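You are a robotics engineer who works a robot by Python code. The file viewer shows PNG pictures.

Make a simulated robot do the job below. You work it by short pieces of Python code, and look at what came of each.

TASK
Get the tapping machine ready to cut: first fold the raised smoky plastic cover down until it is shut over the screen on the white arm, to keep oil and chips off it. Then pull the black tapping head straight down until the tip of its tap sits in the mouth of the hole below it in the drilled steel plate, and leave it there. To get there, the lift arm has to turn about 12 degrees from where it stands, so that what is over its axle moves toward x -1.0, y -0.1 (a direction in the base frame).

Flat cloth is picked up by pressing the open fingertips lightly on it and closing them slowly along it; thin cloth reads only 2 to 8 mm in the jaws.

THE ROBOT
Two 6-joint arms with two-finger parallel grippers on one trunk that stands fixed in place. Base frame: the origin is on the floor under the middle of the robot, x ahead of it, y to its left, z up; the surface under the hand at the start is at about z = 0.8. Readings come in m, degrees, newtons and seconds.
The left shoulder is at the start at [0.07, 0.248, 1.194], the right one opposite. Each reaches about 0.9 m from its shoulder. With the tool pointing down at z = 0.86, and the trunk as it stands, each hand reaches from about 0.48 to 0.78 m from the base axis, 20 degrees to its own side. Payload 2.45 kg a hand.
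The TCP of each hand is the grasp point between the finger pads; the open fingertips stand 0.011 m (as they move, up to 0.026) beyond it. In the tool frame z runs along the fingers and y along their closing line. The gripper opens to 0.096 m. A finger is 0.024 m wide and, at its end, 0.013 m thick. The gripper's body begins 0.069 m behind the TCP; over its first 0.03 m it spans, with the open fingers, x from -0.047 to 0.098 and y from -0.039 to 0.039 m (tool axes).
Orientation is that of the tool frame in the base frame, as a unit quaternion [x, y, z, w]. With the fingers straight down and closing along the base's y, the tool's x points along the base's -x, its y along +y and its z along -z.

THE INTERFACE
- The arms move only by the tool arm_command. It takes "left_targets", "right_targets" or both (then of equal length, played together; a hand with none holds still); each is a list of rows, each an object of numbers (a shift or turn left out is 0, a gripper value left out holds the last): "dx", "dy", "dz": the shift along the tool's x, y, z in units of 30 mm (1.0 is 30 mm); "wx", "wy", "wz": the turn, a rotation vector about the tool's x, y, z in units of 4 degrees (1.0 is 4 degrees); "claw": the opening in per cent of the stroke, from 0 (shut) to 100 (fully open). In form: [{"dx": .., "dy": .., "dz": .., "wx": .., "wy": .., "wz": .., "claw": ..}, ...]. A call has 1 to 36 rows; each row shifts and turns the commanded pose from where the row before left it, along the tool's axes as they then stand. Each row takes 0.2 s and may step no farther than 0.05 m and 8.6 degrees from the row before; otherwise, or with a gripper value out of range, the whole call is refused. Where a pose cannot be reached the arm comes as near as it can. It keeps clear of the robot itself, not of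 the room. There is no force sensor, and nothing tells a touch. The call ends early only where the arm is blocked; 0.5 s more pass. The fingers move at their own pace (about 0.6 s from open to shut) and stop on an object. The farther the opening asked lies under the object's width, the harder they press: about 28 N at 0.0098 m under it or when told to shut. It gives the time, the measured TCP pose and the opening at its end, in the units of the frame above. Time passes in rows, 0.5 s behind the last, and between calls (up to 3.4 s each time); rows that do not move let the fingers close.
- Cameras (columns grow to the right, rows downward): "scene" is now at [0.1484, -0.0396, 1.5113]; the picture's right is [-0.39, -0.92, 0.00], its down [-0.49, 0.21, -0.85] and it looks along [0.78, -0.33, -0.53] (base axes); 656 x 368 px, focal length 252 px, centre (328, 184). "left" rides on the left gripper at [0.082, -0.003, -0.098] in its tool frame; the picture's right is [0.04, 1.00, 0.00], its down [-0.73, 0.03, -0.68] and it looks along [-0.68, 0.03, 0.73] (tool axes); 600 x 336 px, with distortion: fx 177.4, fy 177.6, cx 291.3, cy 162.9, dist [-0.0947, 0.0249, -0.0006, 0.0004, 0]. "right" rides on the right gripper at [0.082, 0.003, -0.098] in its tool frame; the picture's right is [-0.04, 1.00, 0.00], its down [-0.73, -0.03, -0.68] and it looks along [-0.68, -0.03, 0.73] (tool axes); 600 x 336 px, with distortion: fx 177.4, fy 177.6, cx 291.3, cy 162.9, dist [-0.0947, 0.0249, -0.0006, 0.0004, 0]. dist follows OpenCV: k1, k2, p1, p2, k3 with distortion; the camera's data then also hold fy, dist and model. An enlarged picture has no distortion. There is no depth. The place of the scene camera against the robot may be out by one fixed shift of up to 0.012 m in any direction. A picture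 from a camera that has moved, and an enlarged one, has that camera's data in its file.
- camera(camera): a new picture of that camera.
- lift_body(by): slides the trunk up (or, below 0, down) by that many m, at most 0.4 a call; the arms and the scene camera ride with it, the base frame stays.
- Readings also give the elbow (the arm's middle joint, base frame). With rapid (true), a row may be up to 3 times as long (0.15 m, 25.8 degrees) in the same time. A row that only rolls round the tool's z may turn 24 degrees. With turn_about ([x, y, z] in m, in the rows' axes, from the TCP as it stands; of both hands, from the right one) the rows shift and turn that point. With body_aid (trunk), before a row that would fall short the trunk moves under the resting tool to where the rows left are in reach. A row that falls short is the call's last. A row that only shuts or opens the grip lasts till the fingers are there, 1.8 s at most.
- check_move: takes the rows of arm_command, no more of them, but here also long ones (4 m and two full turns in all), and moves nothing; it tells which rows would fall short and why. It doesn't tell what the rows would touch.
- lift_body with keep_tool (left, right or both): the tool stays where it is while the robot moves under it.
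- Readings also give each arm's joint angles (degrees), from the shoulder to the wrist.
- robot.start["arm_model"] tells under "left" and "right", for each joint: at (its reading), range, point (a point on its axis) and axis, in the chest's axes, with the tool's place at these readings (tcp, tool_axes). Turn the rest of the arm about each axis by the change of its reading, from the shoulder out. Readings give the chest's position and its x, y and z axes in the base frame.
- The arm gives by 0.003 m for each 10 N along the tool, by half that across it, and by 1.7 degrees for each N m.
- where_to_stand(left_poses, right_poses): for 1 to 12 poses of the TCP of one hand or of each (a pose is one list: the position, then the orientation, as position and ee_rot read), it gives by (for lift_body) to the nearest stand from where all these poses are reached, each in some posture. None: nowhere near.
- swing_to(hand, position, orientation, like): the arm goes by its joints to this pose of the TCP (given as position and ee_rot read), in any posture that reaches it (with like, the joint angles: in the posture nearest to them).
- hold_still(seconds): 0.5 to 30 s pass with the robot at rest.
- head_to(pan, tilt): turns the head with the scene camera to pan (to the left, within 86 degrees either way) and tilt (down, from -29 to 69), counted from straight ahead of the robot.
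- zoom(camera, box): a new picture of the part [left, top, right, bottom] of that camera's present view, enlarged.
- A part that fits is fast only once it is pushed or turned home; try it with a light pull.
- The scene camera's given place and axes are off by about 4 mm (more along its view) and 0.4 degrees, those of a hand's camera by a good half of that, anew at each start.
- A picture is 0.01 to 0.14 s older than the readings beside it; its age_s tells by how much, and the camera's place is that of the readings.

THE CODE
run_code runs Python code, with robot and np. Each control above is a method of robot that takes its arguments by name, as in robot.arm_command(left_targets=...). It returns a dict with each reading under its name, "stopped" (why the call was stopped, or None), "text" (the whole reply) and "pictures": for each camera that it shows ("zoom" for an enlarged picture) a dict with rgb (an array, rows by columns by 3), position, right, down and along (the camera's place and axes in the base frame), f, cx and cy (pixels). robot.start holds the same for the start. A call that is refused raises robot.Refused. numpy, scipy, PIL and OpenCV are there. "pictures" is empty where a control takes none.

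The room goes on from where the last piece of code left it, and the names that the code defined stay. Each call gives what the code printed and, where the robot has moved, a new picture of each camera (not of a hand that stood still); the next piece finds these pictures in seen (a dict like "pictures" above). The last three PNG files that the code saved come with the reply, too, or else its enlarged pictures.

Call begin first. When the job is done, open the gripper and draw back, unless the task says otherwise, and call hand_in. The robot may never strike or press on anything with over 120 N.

Request:
begin()

```text
The code runs in /workdir/runs/start0.
t: 0.0
left_position: [0.5637, 0.2486, 1.4451]
left_ee_rot: [0.0, 1.0, 0.0, -0.001]
left_opening: 0.0961
left_joint angles: [150.4, 0.0, 0.0, 37.8, 0.0, -112.4, 0.0]
left_elbow: [0.2825, 0.249, 1.5065]
right_position: [0.5639, -0.2489, 1.3233]
right_ee_rot: [0.001, 1.0, 0.0, 0.0]
right_opening: 0.096
right_joint angles: [157.0, 0.0, 0.0, 71.9, 0.0, -84.9, 0.0]
right_elbow: [0.2442, -0.2459, 1.5272]
trunk travel left (down, up): [-0.679, 0.161]
chest position: [0.0055, 0.0012, 1.1951]
chest axes: [[1.0, 0.0, -0.0037], [0.0, 1.0, 0.0], [0.0037, 0.0, 1.0]]
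head pan, tilt: [-23.1, 31.7]
at 0 s; pictures: scene, right, left
```

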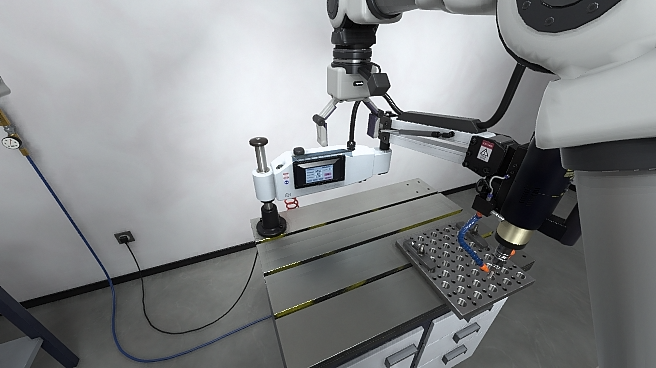

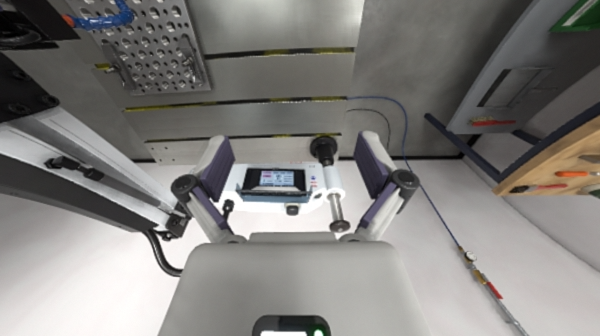

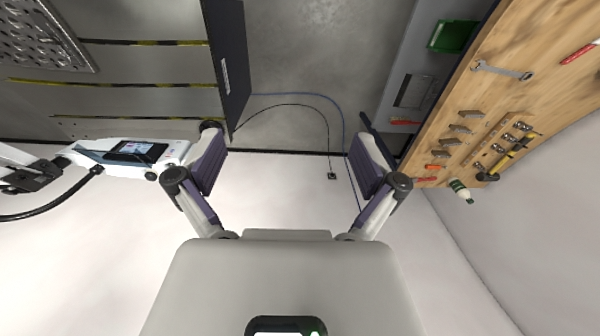

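```python
import json
def show(d):
    for k,v in d.items():
        if k in('pictures','text'): continue
        print(k, v)
show(robot.start)
for k,p in robot.start['pictures'].items():
    print(k,{a:b for a,b in p.items() if a!='rgb'})
z=robot.zoom(camera='scene',box=[240,100,420,240])
z=robot.zoom(camera='scene',box=[380,90,600,330])
```

```text
stopped None
t 0.0
left_position [0.5637, 0.2486, 1.4451]
left_ee_rot [0.0, 1.0, 0.0, -0.001]
left_opening 0.0961
left_joint angles [150.4, 0.0, 0.0, 37.8, 0.0, -112.4, 0.0]
left_elbow [0.2825, 0.249, 1.5065]
right_position [0.5639, -0.2489, 1.3233]
right_ee_rot [0.001, 1.0, 0.0, 0.0]
right_opening 0.096
right_joint angles [157.0, 0.0, 0.0, 71.9, 0.0, -84.9, 0.0]
right_elbow [0.2442, -0.2459, 1.5272]
trunk travel left (down, up) [-0.679, 0.161]
chest position [0.0055, 0.0012, 1.1951]
chest axes [[1.0, 0.0, -0.0037], [0.0, 1.0, 0.0], [0.0037, 0.0, 1.0]]
head pan, tilt [-23.1, 31.7]
arm_model {'left': {'at': [150.36, 0.0, 0.0, 37.78, 0.0, -112.43, 0.0], 'range': [[-66.0, 170.0], [-23.0, 147.0], [0.0, 0.0], [2.0, 144.0], [-164.0, 164.0], [-115.0, 115.0], [-172.0, 172.0]], 'point': [[0.0655, 0.1759, 0.0005], [0.0655, 0.2482, 0.0005], [0.1209, 0.2482, 0.0987], [0.2772, 0.2483, 0.3126], [0.357, 0.2483, 0.3797], [0.5521, 0.2483, 0.4617], [0.5524, 0.2483, 0.4067]], 'axis': [[0.0, -1.0, 0.0], [-0.871, 0.0, 0.4913], [0.0, 0.0, 0.0], [0.0, 1.0, -0.0001], [-0.9219, -0.0001, -0.3874], [0.0001, -1.0, 0.0], [-0.0064, 0.0, 1.0]], 'slides': [False, False, False, False, False, False, False], 'tcp': [0.5534, 0.2483, 0.2551], 'tool_axes': [[-1.0, -0.0001, -0.0064], [-0.0001, 1.0, 0.0], [0.0064, 0.0, -1.0]]}, 'right': {'at': [156.98, 0.0, 0.0, 71.91, 0.0, -84.92, 0.0], 'range': [[-66.0, 170.0], [-23.0, 147.0], [0.0, 0.0], [2.0, 144.0], [-164.0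, 164.0], [-115.0, 115.0], [-172.0, 172.0]], 'point': [[0.0655, -0.1759, 0.0005], [0.0655, -0.2482, 0.0005], [0.1092, -0.2482, 0.1044], [0.2398, -0.2482, 0.3349], [0.3416, -0.2482, 0.3576], [0.5525, -0.2483, 0.3402], [0.5528, -0.2483, 0.2852]], 'axis': [[0.0, -1.0, 0.0], [0.9218, 0.0, -0.3877], [0.0, 0.0, 0.0], [0.0, 1.0, 0.0001], [0.9966, 0.0, -0.0822], [0.0, -1.0, 0.0], [0.0064, 0.0, -1.0]], 'slides': [False, False, False, False, False, False, False], 'tcp': [0.5538, -0.2483, 0.1336], 'tool_axes': [[-1.0, 0.0001, -0.0064], [0.0001, 1.0, 0.0], [0.0064, 0.0, -1.0]]}}
scene {'position': array([ 0.1484, -0.0396,  1.5113]), 'right': array([-0.392 , -0.92  ,  0.0015]), 'down': array([-0.4871,  0.2062, -0.8487]), 'along': array([ 0.7804, -0.3334, -0.5289]), 'f': 252.5, 'cx': 328.0, 'cy': 184.0, 'age_s': 0.027}
right {'position': array([ 0.4815, -0.2446,  1.4218]), 'right': array([ 0.0399,  0.9992, -0.0013]), 'down': array([ 0.7332, -0.0284,  0.6794]), 'along': array([ 0.6789, -0.0281, -0.7338]), 'f': 177.4, 'cx': 291.3, 'cy': 162.9, 'fy': 177.6, 'dist': array([-0.0947,  0.0249, -0.0006,  0.0004,  0.    ]), 'model': 'radial', 'age_s': 0.049}
left {'position': array([0.4813, 0.2434, 1.5425]), 'right': array([-4.110e-02,  9.992e-01,  6.000e-04]), 'down': array([0.7338, 0.0297, 0.6787]), 'along': array([ 0.6781,  0.0283, -0.7344]), 'f': 177.4, 'cx': 291.3, 'cy': 162.9, 'fy': 177.6, 'dist': array([-0.0947,  0.0249, -0.0006,  0.0004,  0.    ]), 'model': 'radial', 'age_s': 0.038}
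at 0 s; pictures: 002_zoom.png, 003_zoom.png
```

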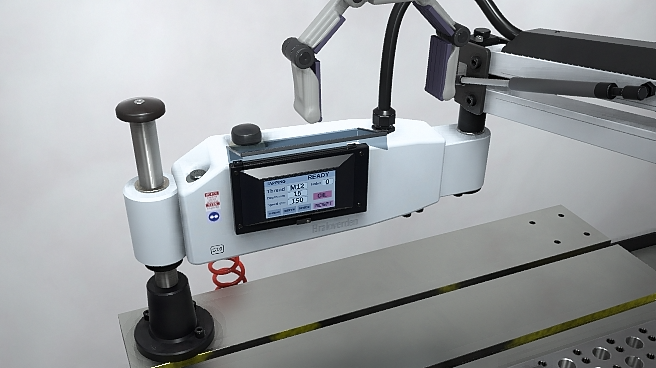

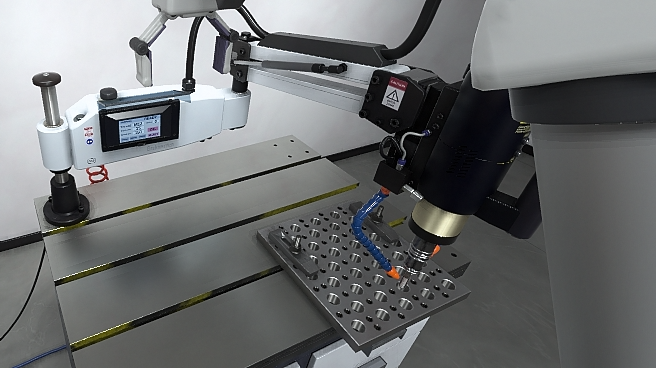

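```python
import cv2
from PIL import Image
from scipy.spatial.transform import Rotation as R
np.set_printoptions(precision=4,suppress=True)
def ray(p,u,v):
    f=p['f'];fy=p.get('fy',f)
    if 'dist' in p and p['dist'] is not None:
        K=np.array([[f,0,p['cx']],[0,fy,p['cy']],[0,0,1]])
        x,y=cv2.undistortPointsIter(np.array([[[u,v]]],float),K,np.array(p['dist'],float),None,None,(3,100,1e-9))[0,0]
    else:
        x=(u-p['cx'])/f;y=(v-p['cy'])/fy
    d=x*np.array(p['right'])+y*np.array(p['down'])+np.array(p['along'])
    return np.array(p['position']),d/np.linalg.norm(d)
def proj(p,X):
    X=np.atleast_2d(X)-np.array(p['position'])
    c=np.stack([X@p['right'],X@p['down'],X@p['along']],1)
    f=p['f'];fy=p.get('fy',f)
    x=c[:,0]/c[:,2];y=c[:,1]/c[:,2]
    if 'dist' in p and p['dist'] is not None:
        k1,k2,p1,p2,k3=p['dist'];r2=x*x+y*y
        s=1+k1*r2+k2*r2**2+k3*r2**3
        x,y=x*s+2*p1*x*y+p2*(r2+2*x*x),y*s+p1*(r2+2*y*y)+2*p2*x*y
    return np.stack([f*x+p['cx'],fy*y+p['cy']],1)
def tri(obs):
    A=np.zeros((3,3));b=np.zeros(3);rs=[]
    for p,u,v in obs:
        o,d=ray(p,u,v);M=np.eye(3)-np.outer(d,d);A+=M;b+=M@o;rs.append((o,M))
    X=np.linalg.solve(A,b)
    return X,[round(float(np.linalg.norm(M@(X-o))),4) for o,M in rs]
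def onz(p,u,v,z):
    o,d=ray(p,u,v);return o+d*(z-o[2])/d[2]
Z={}
def zm(name,cam,box):
    r=robot.zoom(camera=cam,box=box);p=r['pictures']['zoom'];Z[name]=p;return p
zm('s0','scene',[280,135,364,197]); zm('r0','right',[215,140,355,240]); zm('l0','left',[60,115,200,195])
for k in Z: print(k,{a:b for a,b in Z[k].items() if a!='rgb'},Z[k]['rgb'].shape)
```

```text
s0 {'position': array([ 0.1484, -0.0396,  1.5113]), 'right': array([-0.392 , -0.92  ,  0.0015]), 'down': array([-0.4871,  0.2062, -0.8487]), 'along': array([ 0.7804, -0.3334, -0.5289]), 'f': 1498.6, 'cx': 363.6, 'cy': 290.8, 'age_s': 0.027} (368, 656, 3)
r0 {'position': array([ 0.4815, -0.2446,  1.4218]), 'right': array([ 0.0399,  0.9992, -0.0013]), 'down': array([ 0.7332, -0.0284,  0.6794]), 'along': array([ 0.6789, -0.0281, -0.7338]), 'f': 570.6, 'cx': 321.7, 'cy': 74.9, 'age_s': 0.049} (332, 600, 3)
l0 {'position': array([0.4813, 0.2434, 1.5425]), 'right': array([-0.0411,  0.9992,  0.0006]), 'down': array([0.7338, 0.0297, 0.6787]), 'along': array([ 0.6781,  0.0283, -0.7344]), 'f': 661.5, 'cx': 949.1, 'cy': 197.4, 'age_s': 0.038} (332, 600, 3)
at 0 s; pictures: 004_zoom.png, 005_zoom.png, 006_zoom.png
```

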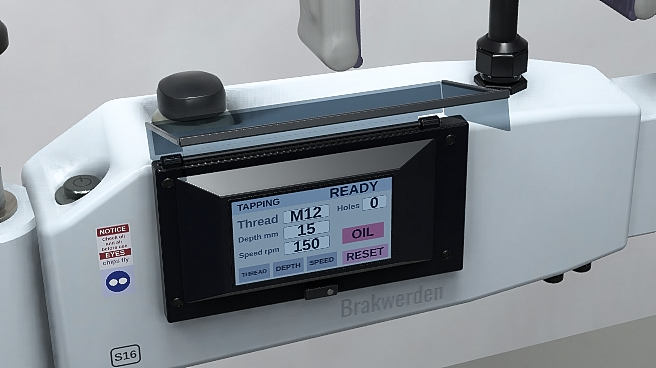

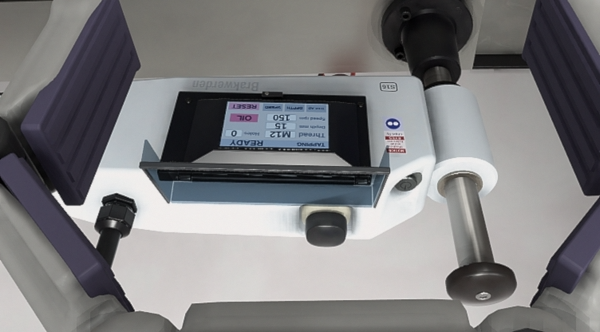

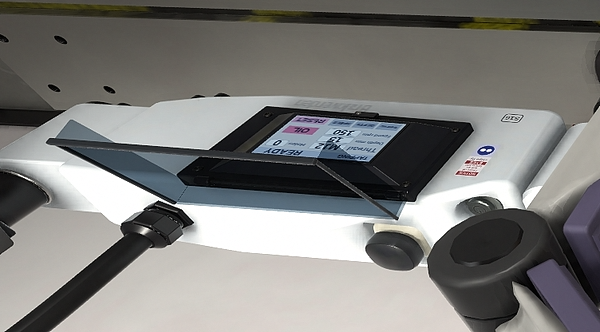

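```python
s,r,l=Z['s0'],Z['r0'],Z['l0']
P={}
for n,o in dict(freeP=[(s,181,143),(r,389,170),(l,317,163)],freeM=[(s,509,95),(r,140,165),(l,47,141)],
  backP=[(s,147,122),(r,374,207),(l,398,218)],backM=[(s,442,83),(r,166,200),(l,178,201)],
  botP=[(s,166,322),(r,365,96),(l,474,124)],botM=[(s,463,269),(r,178,92),(l,266,106)],
  latch=[(s,322,292),(r,272,95),(l,367,115)],knob=[(s,190,82),(r,326,232),(l,393,254)],
  skirtM=[(s,510,131),(r,146,139),(l,71,119)]).items():
    X,e=tri(o);P[n]=X;print(n,X,e)
zm('s1','scene',[440,170,560,300]); zm('r1','right',[0,0,220,130])
```

```text
freeP [ 0.8122 -0.2143  1.1692] [0.0095, 0.0048, 0.0053]
freeM [ 0.7989 -0.3932  1.1694] [0.0101, 0.0064, 0.0041]
backP [ 0.9016 -0.2204  1.1391] [0.0101, 0.004, 0.0065]
backM [ 0.893  -0.4012  1.1343] [0.0103, 0.0049, 0.0056]
botP [ 0.8971 -0.221   1.0082] [0.0093, 0.0039, 0.0058]
botM [ 0.8824 -0.4132  1.0089] [0.0104, 0.0058, 0.005]
latch [ 0.8863 -0.317   1.0129] [0.0105, 0.0055, 0.0056]
knob [ 0.9623 -0.2639  1.1278] [0.0125, 0.0054, 0.0074]
skirtM [ 0.7942 -0.3923  1.1495] [0.0107, 0.0064, 0.0047]
at 0 s; pictures: 007_zoom.png, 008_zoom.png
```

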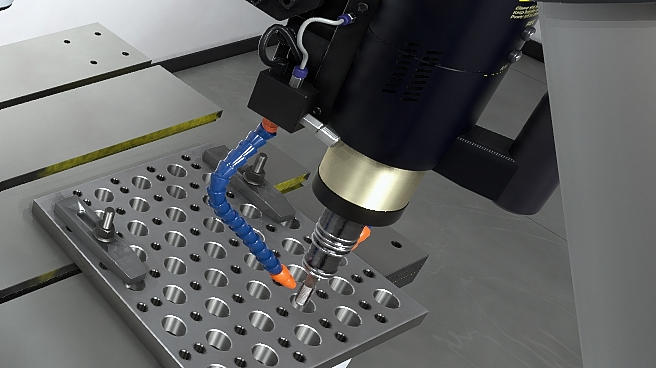

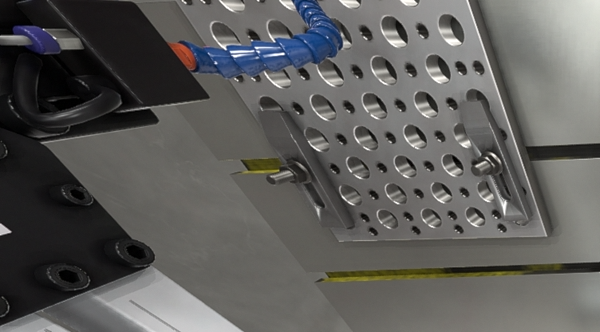

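```python
for n,o in dict(freeP=[(r,389,170),(l,317,163)],freeM=[(r,140,165),(l,47,141)],
  backP=[(r,374,207),(l,398,218)],backM=[(r,166,200),(l,178,201)],
  botP=[(r,365,96),(l,474,124)],botM=[(r,178,92),(l,266,106)],
  latch=[(r,272,95),(l,367,115)],knob=[(r,326,232),(l,393,254)],
  skirtM=[(r,146,139),(l,71,119)]).items():
    X,e=tri(o);print(n,X,e)
a=robot.head_to(pan=-55,tilt=30);show(a)
```

```text
freeP [ 0.8129 -0.2096  1.1665] [0.0, 0.0]
freeM [ 0.7976 -0.3864  1.1688] [0.0001, 0.0001]
backP [ 0.9024 -0.2162  1.1354] [0.0013, 0.0013]
backM [ 0.8929 -0.397   1.1309] [0.0006, 0.0006]
botP [ 0.8979 -0.217   1.0046] [0.0007, 0.0007]
botM [ 0.8814 -0.4071  1.0081] [0.0007, 0.0007]
latch [ 0.8862 -0.3116  1.0111] [0.0008, 0.0008]
knob [ 0.9639 -0.2601  1.1219] [0.0005, 0.0005]
skirtM [ 0.7934 -0.3857  1.1482] [0.0, 0.0]
stopped None
t 1.4
left_position [0.5635, 0.2484, 1.4448]
left_ee_rot [0.0, 1.0, 0.0, -0.001]
left_opening 0.0961
left_joint angles [150.4, 0.0, 0.0, 38.0, 0.0, -112.4, 0.0]
left_elbow [0.2811, 0.2466, 1.5041]
right_position [0.5641, -0.249, 1.3232]
right_ee_rot [0.001, 1.0, 0.0, 0.0]
right_opening 0.096
right_joint angles [156.9, 0.0, 0.0, 71.9, 0.0, -85.0, 0.0]
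right_elbow [0.2465, -0.2469, 1.5289]
trunk travel left (down, up) [-0.679, 0.161]
chest position [0.0056, 0.0012, 1.1951]
chest axes [[1.0, 0.0, -0.0037], [0.0, 1.0, 0.0], [0.0037, 0.0, 1.0]]
head pan, tilt [-55.0, 30.1]
at 1 s; pictures: scene
```

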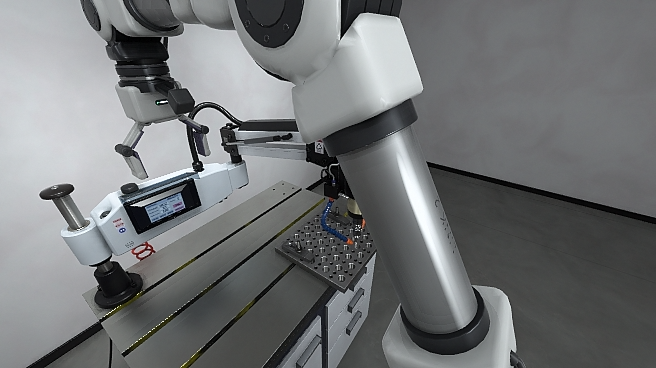

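```python
from scipy.spatial.transform import Slerp
S={'last':a}
def pose(h):
    d=S['last'];return np.array(d[h+'_position']),R.from_quat(d[h+'_ee_rot'])
def ori(zdir,xhint):
    z=np.array(zdir,float);z/=np.linalg.norm(z);x=np.array(xhint,float);x-=z*(x@z);x/=np.linalg.norm(x)
    return R.from_matrix(np.stack([x,np.cross(z,x),z],1))
def pitch(deg,yaw=0):  # deg below horizontal, camera underneath
    t=np.radians(deg)
    return R.from_euler('z',yaw,degrees=True)*ori([np.cos(t),0,-np.sin(t)],[-np.sin(t),0,-np.cos(t)])
def rows_for(p0,r0,wps,step=0.03,astep=6,claw=None):
    rows=[];p,r=p0,r0
    for w in wps:
        p1,r1=np.array(w[0],float),(w[1] if w[1] is not None else r)
        n=int(max(1,np.ceil(np.linalg.norm(p1-p)/step-1e-6),np.ceil(np.degrees((r.inv()*r1).magnitude())/astep-1e-6)))
        sl=Slerp([0,1],R.concatenate([r,r1]));pa,ra=p,r
        for i in range(1,n+1):
            pb=p+(p1-p)*i/n;rb=sl(i/n)
            d=ra.inv().apply(pb-pa)/0.03;w_=np.degrees((ra.inv()*rb).as_rotvec())/4
            row=dict(dx=float(d[0]),dy=float(d[1]),dz=float(d[2]),wx=float(w_[0]),wy=float(w_[1]),wz=float(w_[2]))
            if claw is not None: row['claw']=claw
            rows.append(row);pa,ra=pb,rb
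        p,r=p1,r1
    return rows
def brief(d,h):
    print(h,'pos',d[h+'_position'],'rot',d[h+'_ee_rot'],'open',d[h+'_opening'],'q',d[h+'_joint angles'],'elbow',d[h+'_elbow'],'stopped',d['stopped'],'t',d['t'],'chest',d['chest position'])
def go(h,wps,step=0.03,astep=6,claw=None,check=False,start=None,**kw):
    p0,r0=start if start is not None else pose(h)
    rows=rows_for(p0,r0,wps,step,astep,claw)
    if check:
        c=robot.check_move(**{h+'_targets':rows});print(c['text']);return c
    for i in range(0,len(rows),36):
        d=robot.arm_command(**{h+'_targets':rows[i:i+36]},**kw);S['last']=d
        if d['stopped']: break
    brief(d,h)
    p,r=pose(h);rt=[w[1] for w in wps if w[1] is not None]
    print('  err',p-np.array(wps[-1][0]), np.degrees((r*(rt[-1] if rt else r0).inv()).as_rotvec()))
    return d
go('right',[([0.68,-0.29,1.26],pitch(45,-5))],check=True)
```

```text
every row is in reach
at 1 s; pictures: scene
```

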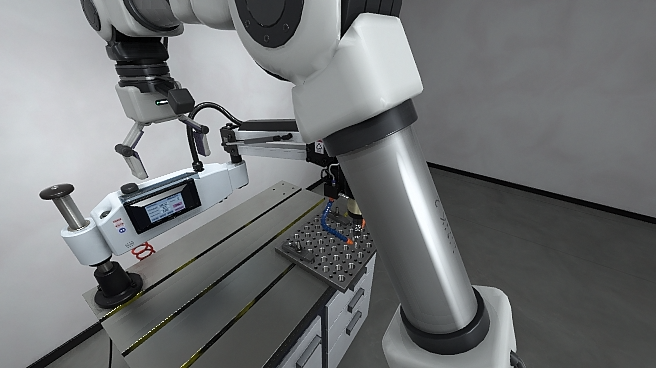

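```python
go('right',[([0.68,-0.29,1.26],pitch(45,-5))])
S['last']=robot.head_to(pan=-35,tilt=32)
```

```text
right pos [0.6785, -0.2903, 1.2613] rot [0.039, 0.924, -0.017, 0.381] open 0.096 q [157.9, 4.5, 0.0, 96.2, -18.1, -17.2, 16.6] elbow [0.2397, -0.2764, 1.5302] stopped None t 4.3 chest [0.0054, 0.001, 1.1951]
  err [-0.0015 -0.0003  0.0013] [-0.0814  0.1872  0.126 ]
at 6 s; pictures: scene, right
```

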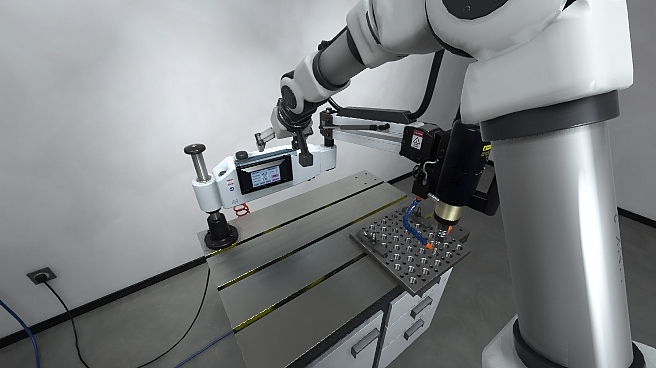

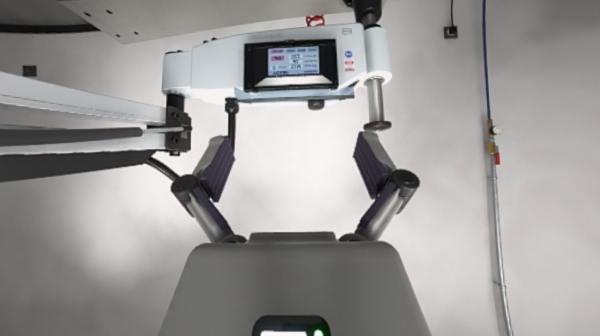

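```python
zm('r2','right',[225,30,375,114]); zm('s2','scene',[400,180,500,260]); zm('s3','scene',[380,100,520,230])
for k in ['r2','s2','s3']: print(k,{a:b for a,b in Z[k].items() if a!='rgb'},Z[k]['rgb'].shape)
```

```text
r2 {'position': array([ 0.5535, -0.2763,  1.2718]), 'right': array([0.1137, 0.9932, 0.0253]), 'down': array([ 0.0391, -0.0299,  0.9988]), 'along': array([ 0.9927, -0.1126, -0.0422]), 'f': 636.7, 'cx': 266.1, 'cy': 508.2, 'age_s': 0.045} (332, 600, 3)
s2 {'position': array([ 0.1381, -0.0583,  1.5109]), 'right': array([-0.5757, -0.8177,  0.002 ]), 'down': array([-0.4367,  0.3054, -0.8462]), 'along': array([ 0.6913, -0.488 , -0.5329]), 'f': 1161.4, 'cx': -233.2, 'cy': 18.4, 'age_s': 0.023} (368, 656, 3)
s3 {'position': array([ 0.1381, -0.0583,  1.5109]), 'right': array([-0.5757, -0.8177,  0.002 ]), 'down': array([-0.4367,  0.3054, -0.8462]), 'along': array([ 0.6913, -0.488 , -0.5329]), 'f': 714.7, 'cx': -17.4, 'cy': 237.8, 'age_s': 0.023} (368, 656, 3)
at 6 s; pictures: 016_zoom.png, 017_zoom.png, 018_zoom.png
```

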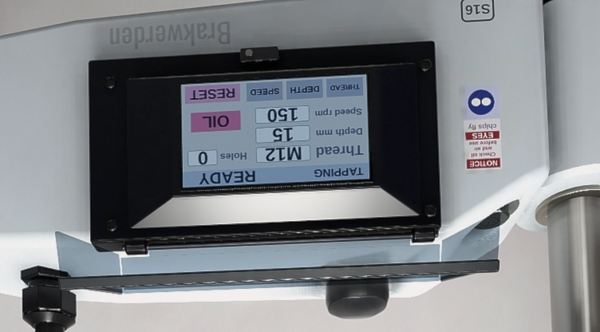

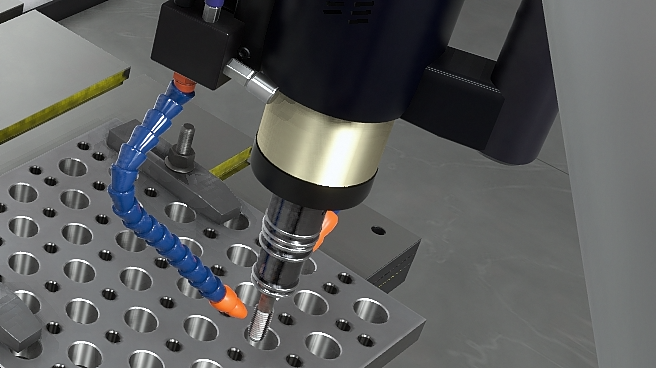

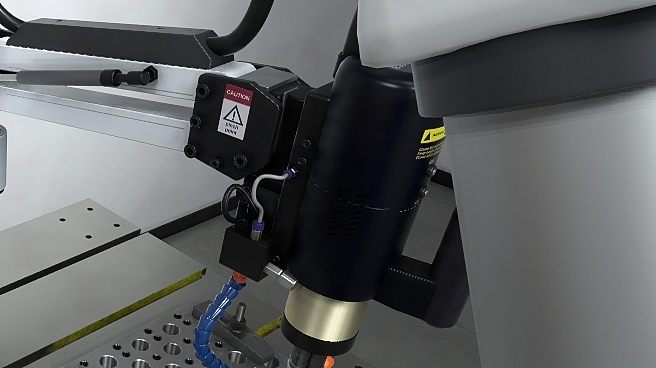

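```python
r2=Z['r2']
OB=dict(freeP=[(s,181,143),(r,389,170),(l,317,163),(r2,499,266)],freeM=[(s,509,95),(r,140,165),(l,47,141),(r2,57,283)],
  backP=[(s,147,122),(r,374,207),(l,398,218),(r2,441,282)],backM=[(s,442,83),(r,166,200),(l,178,201),(r2,123,290)],
  botP=[(s,166,322),(r,365,96),(l,474,124),(r2,434,41)],botM=[(s,463,269),(r,178,92),(l,266,106),(r2,89,61)],
  latch=[(s,322,292),(r,272,95),(l,367,115),(r2,259,54)],
  skirtM=[(s,510,131),(r,146,139),(l,71,119),(r2,57,232)])
for n,o in OB.items():
    X,e=tri(o[1:]);P[n]=X
    oo,d=ray(*o[0]);v=X-oo;print(n,X,e,'scene off',v-d*(v@d))
off=np.mean([ (lambda oo,d,X:(X-oo)-d*((X-oo)@d))(*ray(*o[0]),P[n]) for n,o in OB.items()],0);print(off)
s_=dict(s);s_['position']=s['position']+off
for n,o in dict(hP=[(s_,172,160),(r2,424,237)],hM=[(s_,429,123),(r2,136,248)],tP=[(s_,153,163),(r2,442,226)],tM=[(s_,467,120),(r2,91,238)]).items():
    X,e=tri(o);P[n]=X;print(n,X,e)
```

```text
freeP [ 0.8128 -0.2096  1.1666] [0.0001, 0.0001, 0.0001] scene off [ 0.0001  0.0132 -0.007 ]
freeM [ 0.7983 -0.3873  1.1677] [0.0006, 0.0006, 0.0008] scene off [ 0.003   0.0131 -0.0083]
backP [ 0.9027 -0.2165  1.1359] [0.0008, 0.0019, 0.0012] scene off [-0.0009  0.0124 -0.0084]
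backM [ 0.8906 -0.3936  1.1333] [0.0024, 0.0008, 0.0022] scene off [ 0.0015  0.0131 -0.01  ]
botP [ 0.8978 -0.2169  1.005 ] [0.0005, 0.0009, 0.0005] scene off [-0.0014  0.0125 -0.0068]
botM [ 0.8807 -0.4061  1.0088] [0.0011, 0.0006, 0.0008] scene off [ 0.0025  0.0145 -0.0075]
latch [ 0.8862 -0.3116  1.0111] [0.0008, 0.0008, 0.0] scene off [ 0.0011  0.0146 -0.0069]
skirtM [ 0.7933 -0.3854  1.1483] [0.0003, 0.0001, 0.0003] scene off [ 0.0031  0.0141 -0.0088]
[ 0.0011  0.0134 -0.0079]
hP [ 0.8967 -0.2262  1.114 ] [0.0001, 0.0001]
hM [ 0.8785 -0.3797  1.1166] [0.0001, 0.0001]
tP [ 0.9013 -0.2162  1.1093] [0.0023, 0.0023]
tM [ 0.8781 -0.4047  1.1117] [0.0022, 0.0022]
at 6 s; pictures: none, as the robot has not moved
```

```python
H=np.array([0.8875,-0.3015,1.115]);U=-np.array([np.cos(np.radians(5)),-np.sin(np.radians(5)),0]);W=np.array([0,0,1.])
d=robot.arm_command(right_targets=[dict(claw=0)]);S['last']=d;brief(d,'right')
zm('r3','right',[225,100,375,200])
def tip_for(th,phi,rad=0.072,gap=0.0,tipl=0.026):
    t=np.radians(th);e=np.sin(t)*U-np.cos(t)*W;n=np.cos(t)*U+np.sin(t)*W
    Rr=pitch(phi,-5);M=Rr.as_matrix();x,z=M[:,0],M[:,2]
    # rounded tip: centre of the end face
    c=H+rad*e+(0.0235+gap+0.012*abs(n@x))*n
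    return c-tipl*z,Rr
for th,phi in [(110,55),(90,52),(70,48),(50,42),(30,36),(10,30),(0,28)]: print(th,tip_for(th,phi)[0])
wp=[tip_for(110,55,gap=0.03)]+[tip_for(th,28+27*th/110) for th in range(110,-1,-10)]
go('right',wp,check=True)
```

```text
right pos [0.6786, -0.2907, 1.2605] rot [0.039, 0.924, -0.017, 0.38] open 0.0001 q [157.8, 4.4, 0.0, 96.1, -17.9, -17.4, 16.4] elbow [0.237, -0.2786, 1.5312] stopped None t 6.5 chest [0.0056, 0.0009, 1.1951]
110 [ 0.8166 -0.2953  1.1922]
90 [ 0.7998 -0.2938  1.1664]
70 [ 0.7932 -0.2933  1.136 ]
50 [ 0.7972 -0.2936  1.1054]
30 [ 0.8093 -0.2947  1.0803]
10 [ 0.8255 -0.2961  1.0619]
0 [ 0.8356 -0.297   1.0552]
right hand would fall short: row 14, 15, 16, 17 (row 14: the arm can't take that pose from this posture; short by 0.012 m and 2.0 degrees; another posture of the arm reaches the last pose; with body_aid the robot looks for a place from which the rows are in reach)
at 7 s; pictures: scene, right, 020_zoom.png
```

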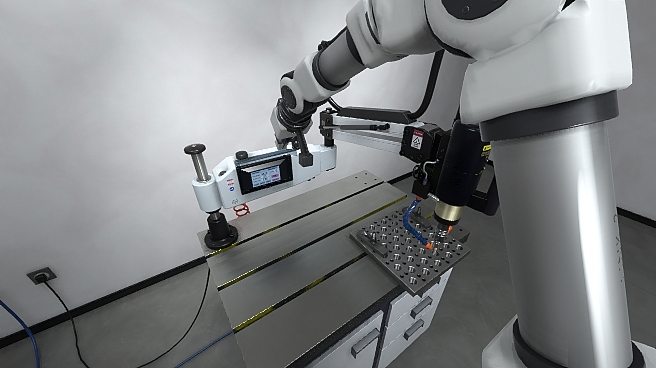

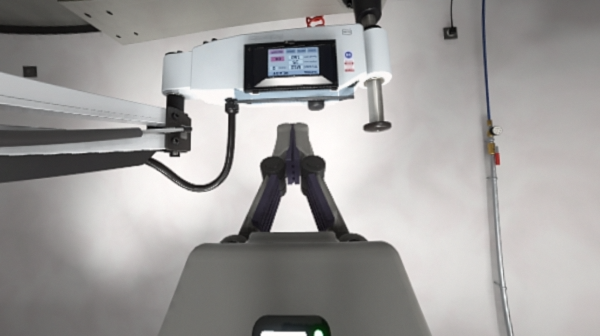

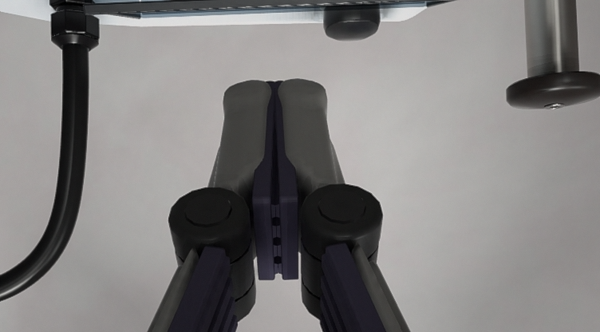

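```python
p,rr=pose('right')
o,d_=ray(Z['r3'],275,82);ot=rr.inv().apply(o-p);dt=rr.inv().apply(d_)
for xx in (0.012,0.008): print(ot+dt*(xx-ot[0])/dt[0])
ph=lambda th:43+11*th/110
wp=[tip_for(110,54,gap=0.03)]+[tip_for(th,ph(th)) for th in range(110,-1,-10)]
go('right',wp,check=True)
```

```text
[0.012  0.0024 0.022 ]
[0.008  0.0023 0.0288]
every row is in reach
at 7 s; pictures: scene
```

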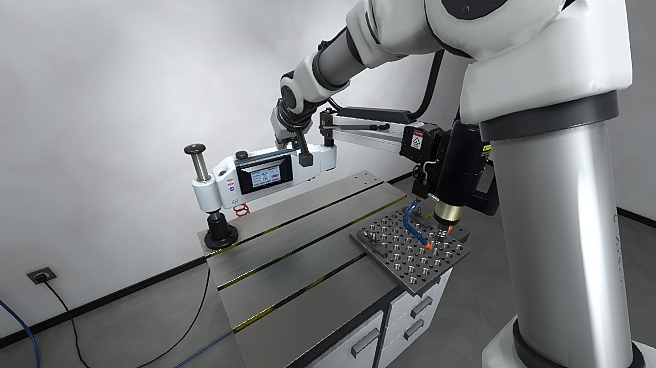

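```python
go('right',[tip_for(110,54,gap=0.04),tip_for(110,54,gap=0.012)],step=0.02)
zm('l1','left',[50,105,170,185]); zm('s4','scene',[220,120,320,200])
```

```text
right pos [0.8201, -0.2936, 1.204] rot [0.042, 0.949, -0.015, 0.312] open 0.0001 q [129.0, 3.3, 0.0, 50.6, -4.7, -41.8, 4.1] elbow [0.3786, -0.2692, 1.4059] stopped None t 9.6 chest [0.0052, 0.0011, 1.1936]
  err [-0.0003  0.002   0.0006] [-0.1647 -0.3911 -0.1103]
at 10 s; pictures: scene, right, 026_zoom.png, 027_zoom.png
```

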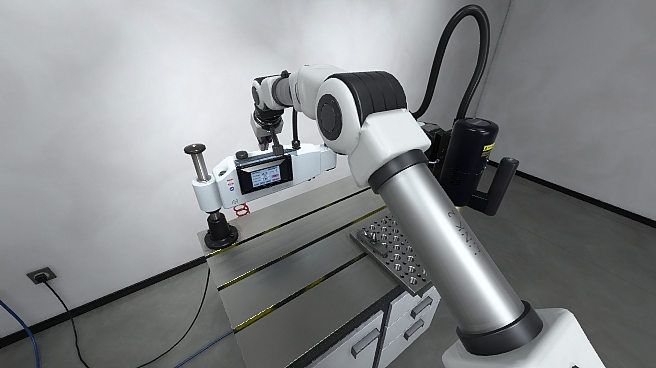

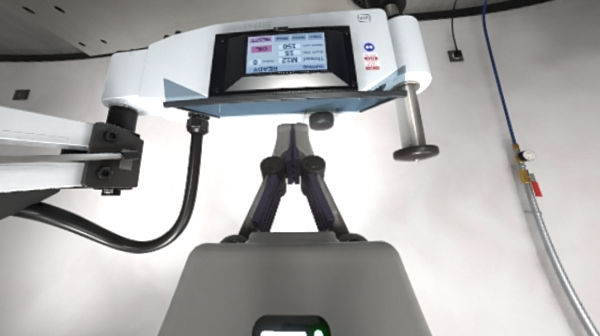

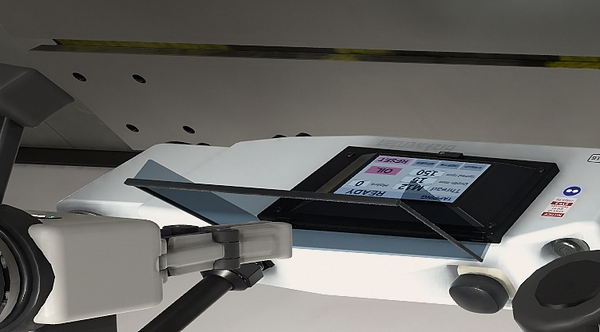

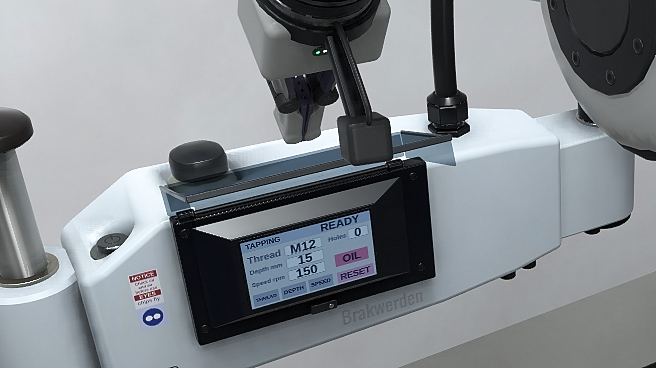

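```python
zm('s5','scene',[420,105,540,225])
go('right',[tip_for(th,ph(th)) for th in (110,103,96,89,82,75)],step=0.01)
zm('l2','left',[50,105,170,185]); zm('s6','scene',[220,120,320,200])
```

```text
right pos [0.7942, -0.2937, 1.1445] rot [0.042, 0.941, -0.012, 0.337] open 0.0001 q [132.4, 3.9, 0.0, 70.1, -7.7, -22.6, 7.3] elbow [0.3673, -0.2738, 1.4244] stopped None t 12.4 chest [0.0049, 0.0011, 1.1936]
  err [-0.0002 -0.0003  0.0006] [0.3357 0.0774 0.0064]
at 12 s; pictures: scene, right, 029_zoom.png, 031_zoom.png, 032_zoom.png
```

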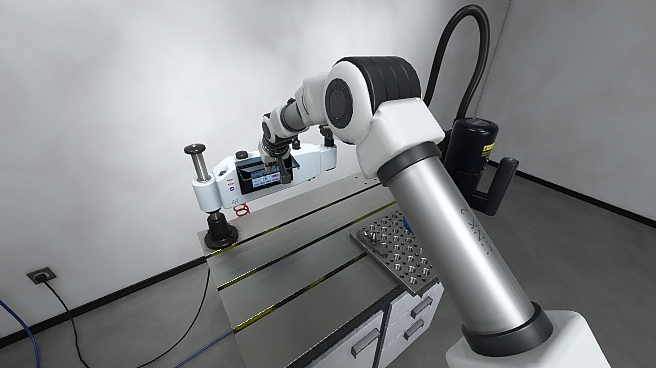

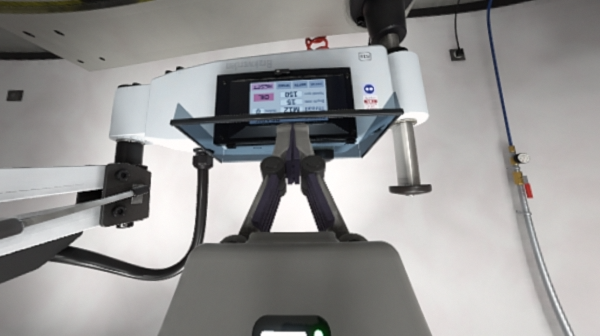

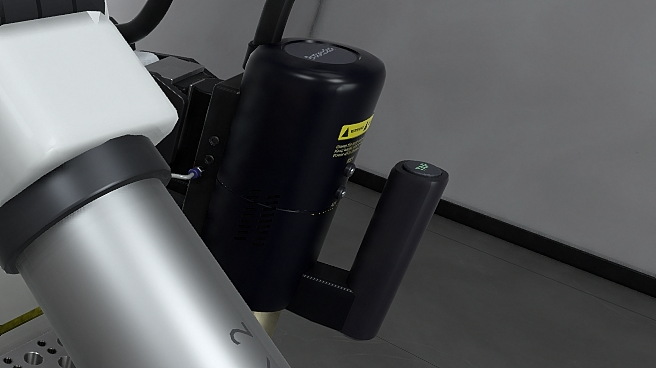

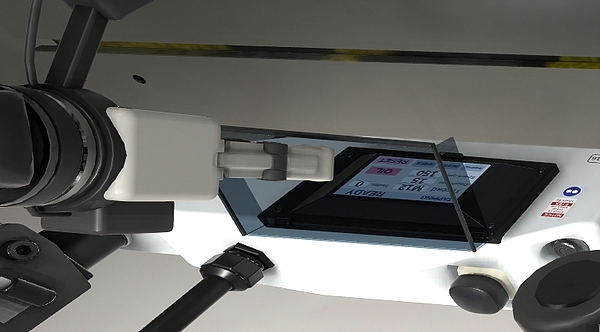

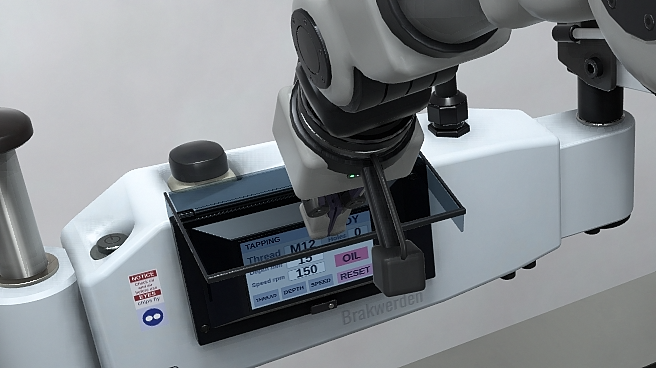

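```python
go('right',[tip_for(th,ph(th)) for th in (68,61,54,47,40,33,27,21,15)],step=0.01)
zm('l3','left',[50,105,170,185]); zm('s7','scene',[220,130,320,210])
```

```text
right pos [0.8214, -0.2957, 1.0696] rot [0.037, 0.921, -0.016, 0.388] open 0.0001 q [123.8, 4.0, 0.0, 69.7, -17.6, -8.5, 16.8] elbow [0.3978, -0.2774, 1.3752] stopped None t 15.4 chest [0.0052, 0.001, 1.1936]
  err [-0.0008  0.0001 -0.0017] [-0.0594 -0.187   0.3806]
at 15 s; pictures: scene, right, 035_zoom.png, 036_zoom.png
```

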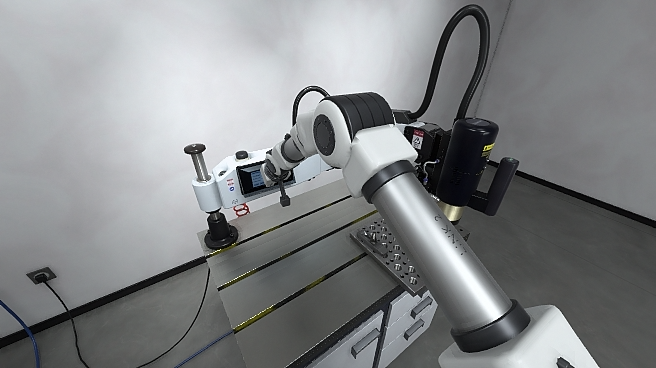

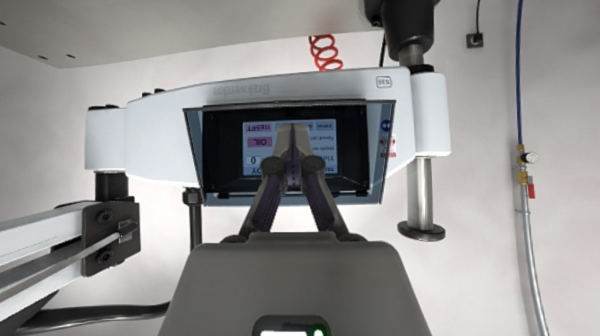

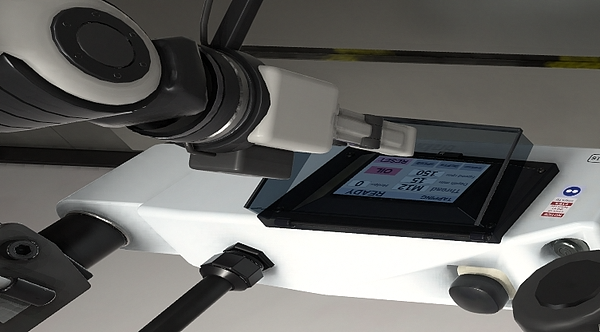

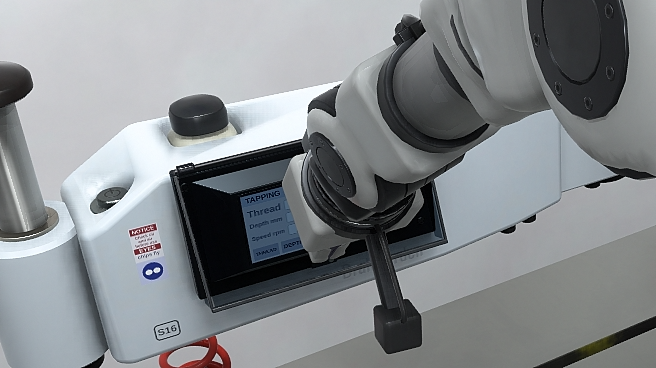

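```python
def sc(p,o=None):
    q=dict(p);q['position']=p['position']+(off if o is None else o);return q
def ang(X):
    v=X-H;u=v@U;w=v[2];return np.hypot(u,w),np.degrees(np.arctan2(u,-w))
print('start',ang(P['freeP']),ang(P['freeM']))
X,e=tri([(Z['l3'],520,128),(seen['right'],396,100)]);print(X,e,ang(X))
zm('r4','right',[170,85,410,220])
```

```text
start (np.float64(0.09722613339815772), np.float64(122.07164133029255)) (np.float64(0.09696536837684952), np.float64(122.90597851182721))
[ 0.8375 -0.2135  1.03  ] [0.0001, 0.0001] (np.float64(0.10259789342311665), np.float64(34.078808943414295))
at 15 s; pictures: 038_zoom.png
```

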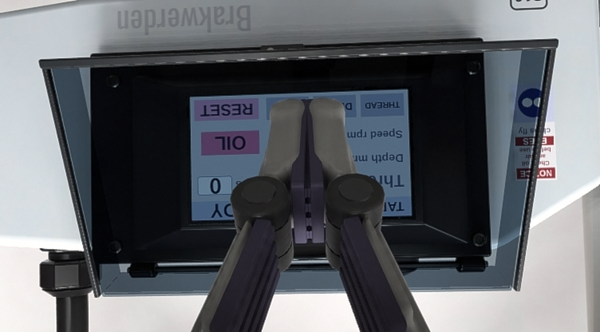

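```python
go('right',[tip_for(th,ph(th)) for th in (11,7,4,1)],step=0.006)
zm('l4','left',[110,125,170,165]); zm('r5','right',[170,85,410,220]); zm('s8','scene',[228,150,298,205])
```

```text
right pos [0.8367, -0.2972, 1.0631] rot [0.041, 0.918, -0.017, 0.393] open 0.0001 q [120.7, 3.8, 0.0, 65.0, -16.9, -9.4, 16.6] elbow [0.4105, -0.2729, 1.3606] stopped None t 16.6 chest [0.0051, 0.0011, 1.1936]
  err [ 0.0008 -0.0002  0.0018] [ 0.1063  0.5434 -0.0894]
at 17 s; pictures: scene, right, 040_zoom.png, 041_zoom.png, 042_zoom.png
```

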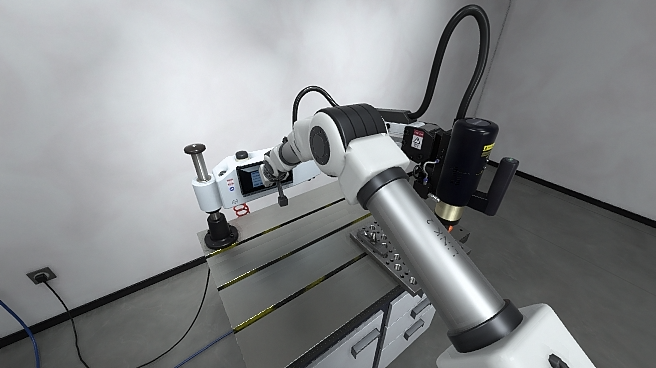

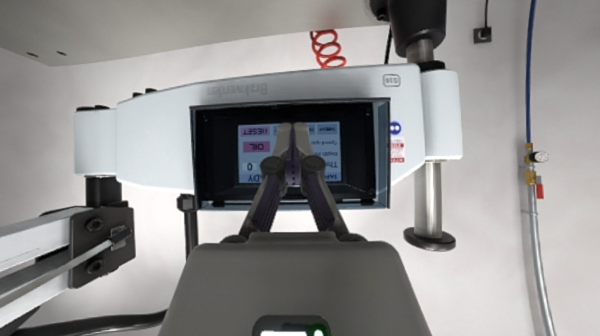

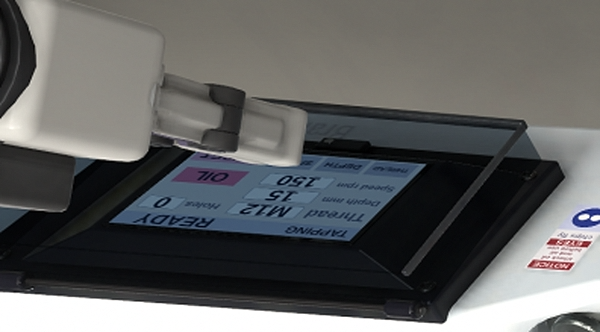

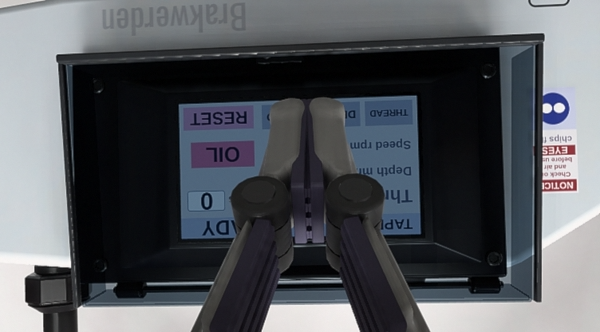

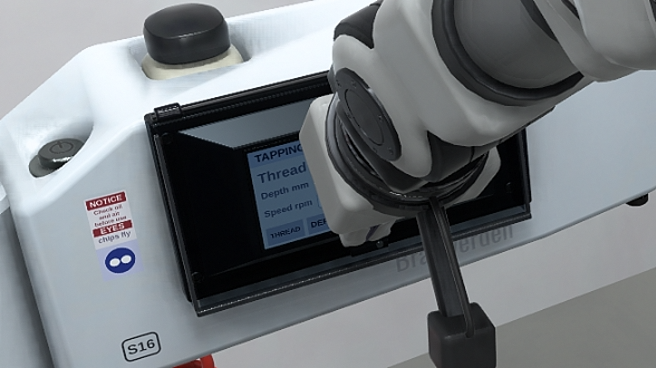

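```python
H=np.array([0.8875,-0.3015,1.112])
X,e=tri([(Z['l4'],523,123),(Z['r5'],543,38)]);print(X,e,ang(X),(X-H)@U)
X,e=tri([(Z['l4'],405,274),(Z['r5'],538,300)]);print('back',X,e,ang(X),(X-H)@U)
p,rr=pose('right')
go('right',[(p-0.004*U,None)],step=0.002)
zm('l5','left',[110,125,170,165]); zm('r6','right',[170,85,410,220]); zm('s9','scene',[228,150,298,205])
```

```text
[ 0.8626 -0.2145  1.0187] [0.0004, 0.0004] (np.float64(0.09877709095217048), np.float64(19.12559569207462)) 0.032363326325739496
back [ 0.8733 -0.2157  1.113 ] [0.0014, 0.0014] (np.float64(0.021635222524836125), np.float64(92.77429674455493)) 0.021609864987331466
right pos [0.8411, -0.298, 1.0631] rot [0.042, 0.919, -0.018, 0.393] open 0.0001 q [120.0, 3.8, 0.0, 63.5, -15.4, -10.2, 15.1] elbow [0.4072, -0.2727, 1.3559] stopped None t 17.3 chest [0.0052, 0.001, 1.1936]
  err [ 0.0004 -0.0005  0.    ] [-0.0582  0.0478 -0.1455]
at 17 s; pictures: scene, right, 045_zoom.png, 046_zoom.png, 047_zoom.png
```

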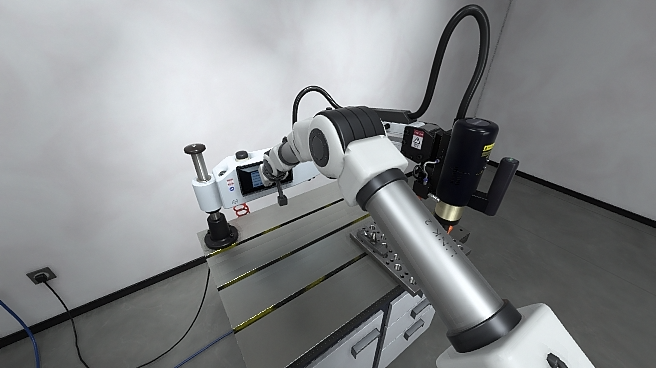

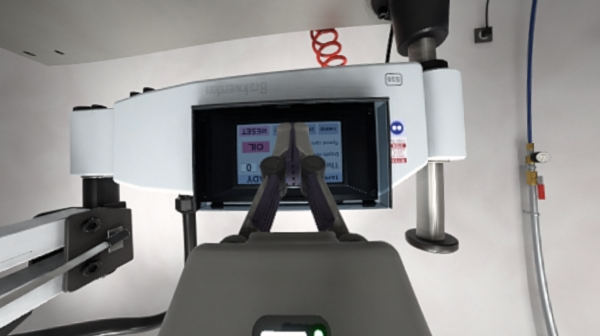

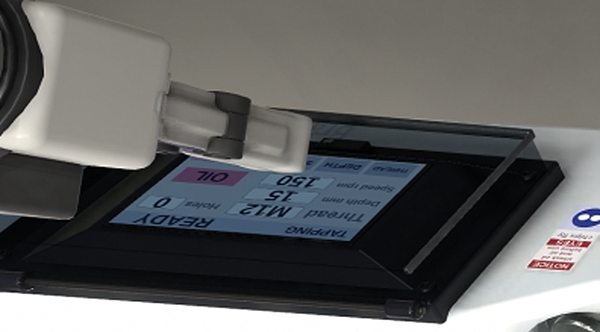

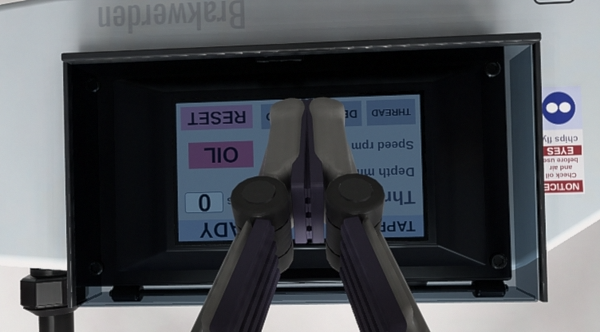

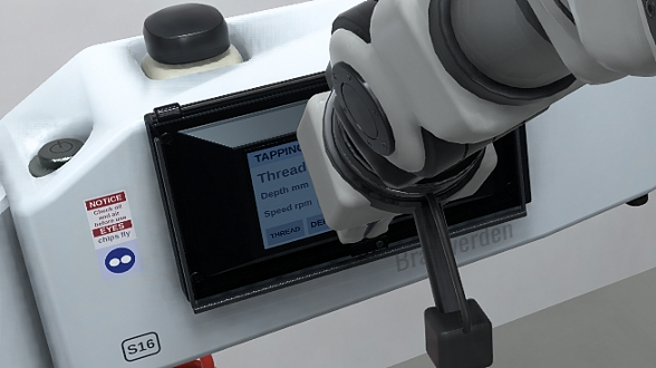

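```python
X,e=tri([(Z['l5'],531,132),(Z['r6'],540,37)]);print(X,e,ang(X),(X-H)@U)
p,rr=pose('right')
go('right',[(p-0.003*U,None)],step=0.0015)
zm('l6','left',[110,125,170,165]); zm('r7','right',[170,85,410,220]); zm('s10','scene',[228,150,298,205])
```

```text
[ 0.8694 -0.2153  1.0162] [0.0003, 0.0003] (np.float64(0.0991385452410877), np.float64(14.918807430340703)) 0.025523217855098465
right pos [0.8412, -0.2974, 1.0622] rot [0.041, 0.919, -0.018, 0.392] open 0.0001 q [119.7, 3.8, 0.0, 62.9, -14.7, -10.6, 14.3] elbow [0.41, -0.2724, 1.3525] stopped None t 18.0 chest [0.0041, -0.0003, 1.1941]
  err [-0.0029  0.0009 -0.0009] [-0.0402  0.1073  0.1032]
at 18 s; pictures: scene, 050_zoom.png, 051_zoom.png, 052_zoom.png
```

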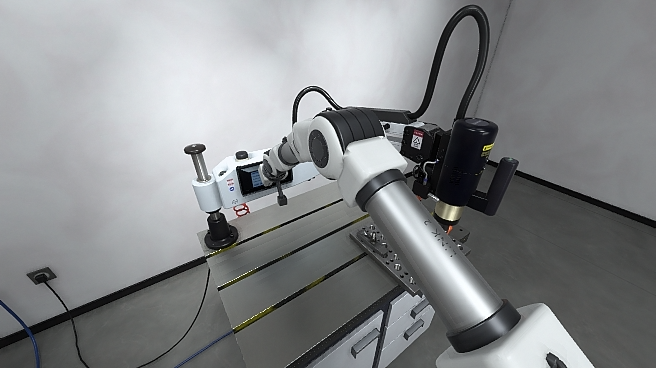

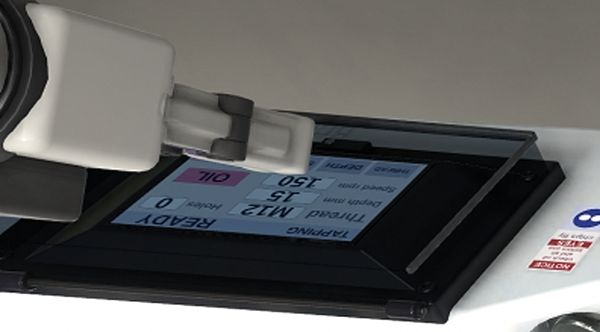

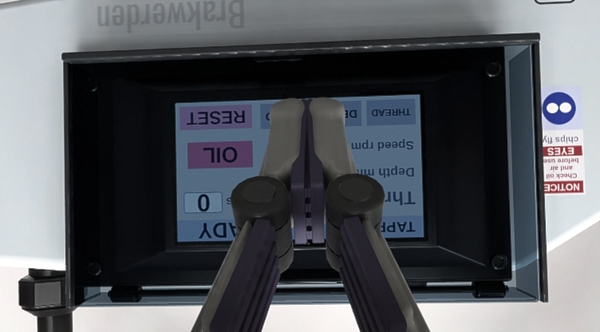

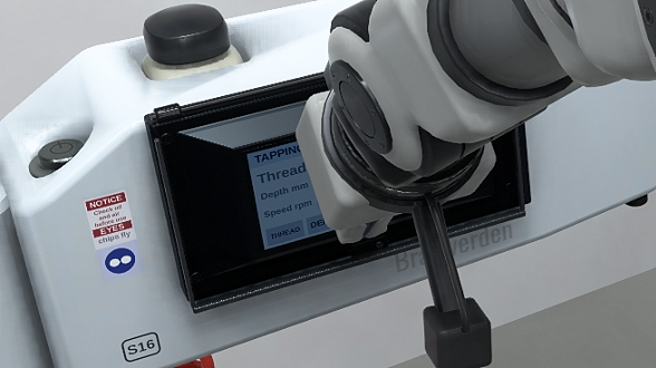

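```python
p,rr=pose('right')
go('right',[(p+0.02*U,None)],step=0.007)
zm('l7','left',[110,125,170,165])
go('right',[(p+0.12*U+0.06*W,pitch(50,-5))],step=0.03)
zm('l8','left',[110,125,170,165]); zm('s11','scene',[228,140,308,205])
```

```text
right pos [0.8247, -0.295, 1.0628] rot [0.042, 0.918, -0.018, 0.394] open 0.0001 q [122.6, 3.7, 0.0, 69.5, -24.0, -7.0, 23.8] elbow [0.4032, -0.2741, 1.369] stopped None t 19.0 chest [0.0049, -0.0007, 1.1936]
  err [0.0034 0.0007 0.0006] [ 0.0335 -0.2576 -0.1059]
right pos [0.7221, -0.2852, 1.1209] rot [0.039, 0.938, -0.013, 0.343] open 0.0001 q [140.9, 3.8, 0.0, 92.8, -26.8, -8.4, 26.5] elbow [0.33, -0.2711, 1.4667] stopped None t 20.5 chest [0.0048, -0.0009, 1.1936]
  err [ 0.0004  0.0017 -0.0013] [ 0.1211 -0.1774  0.2877]
at 21 s; pictures: scene, right, 055_zoom.png, 057_zoom.png, 058_zoom.png
```

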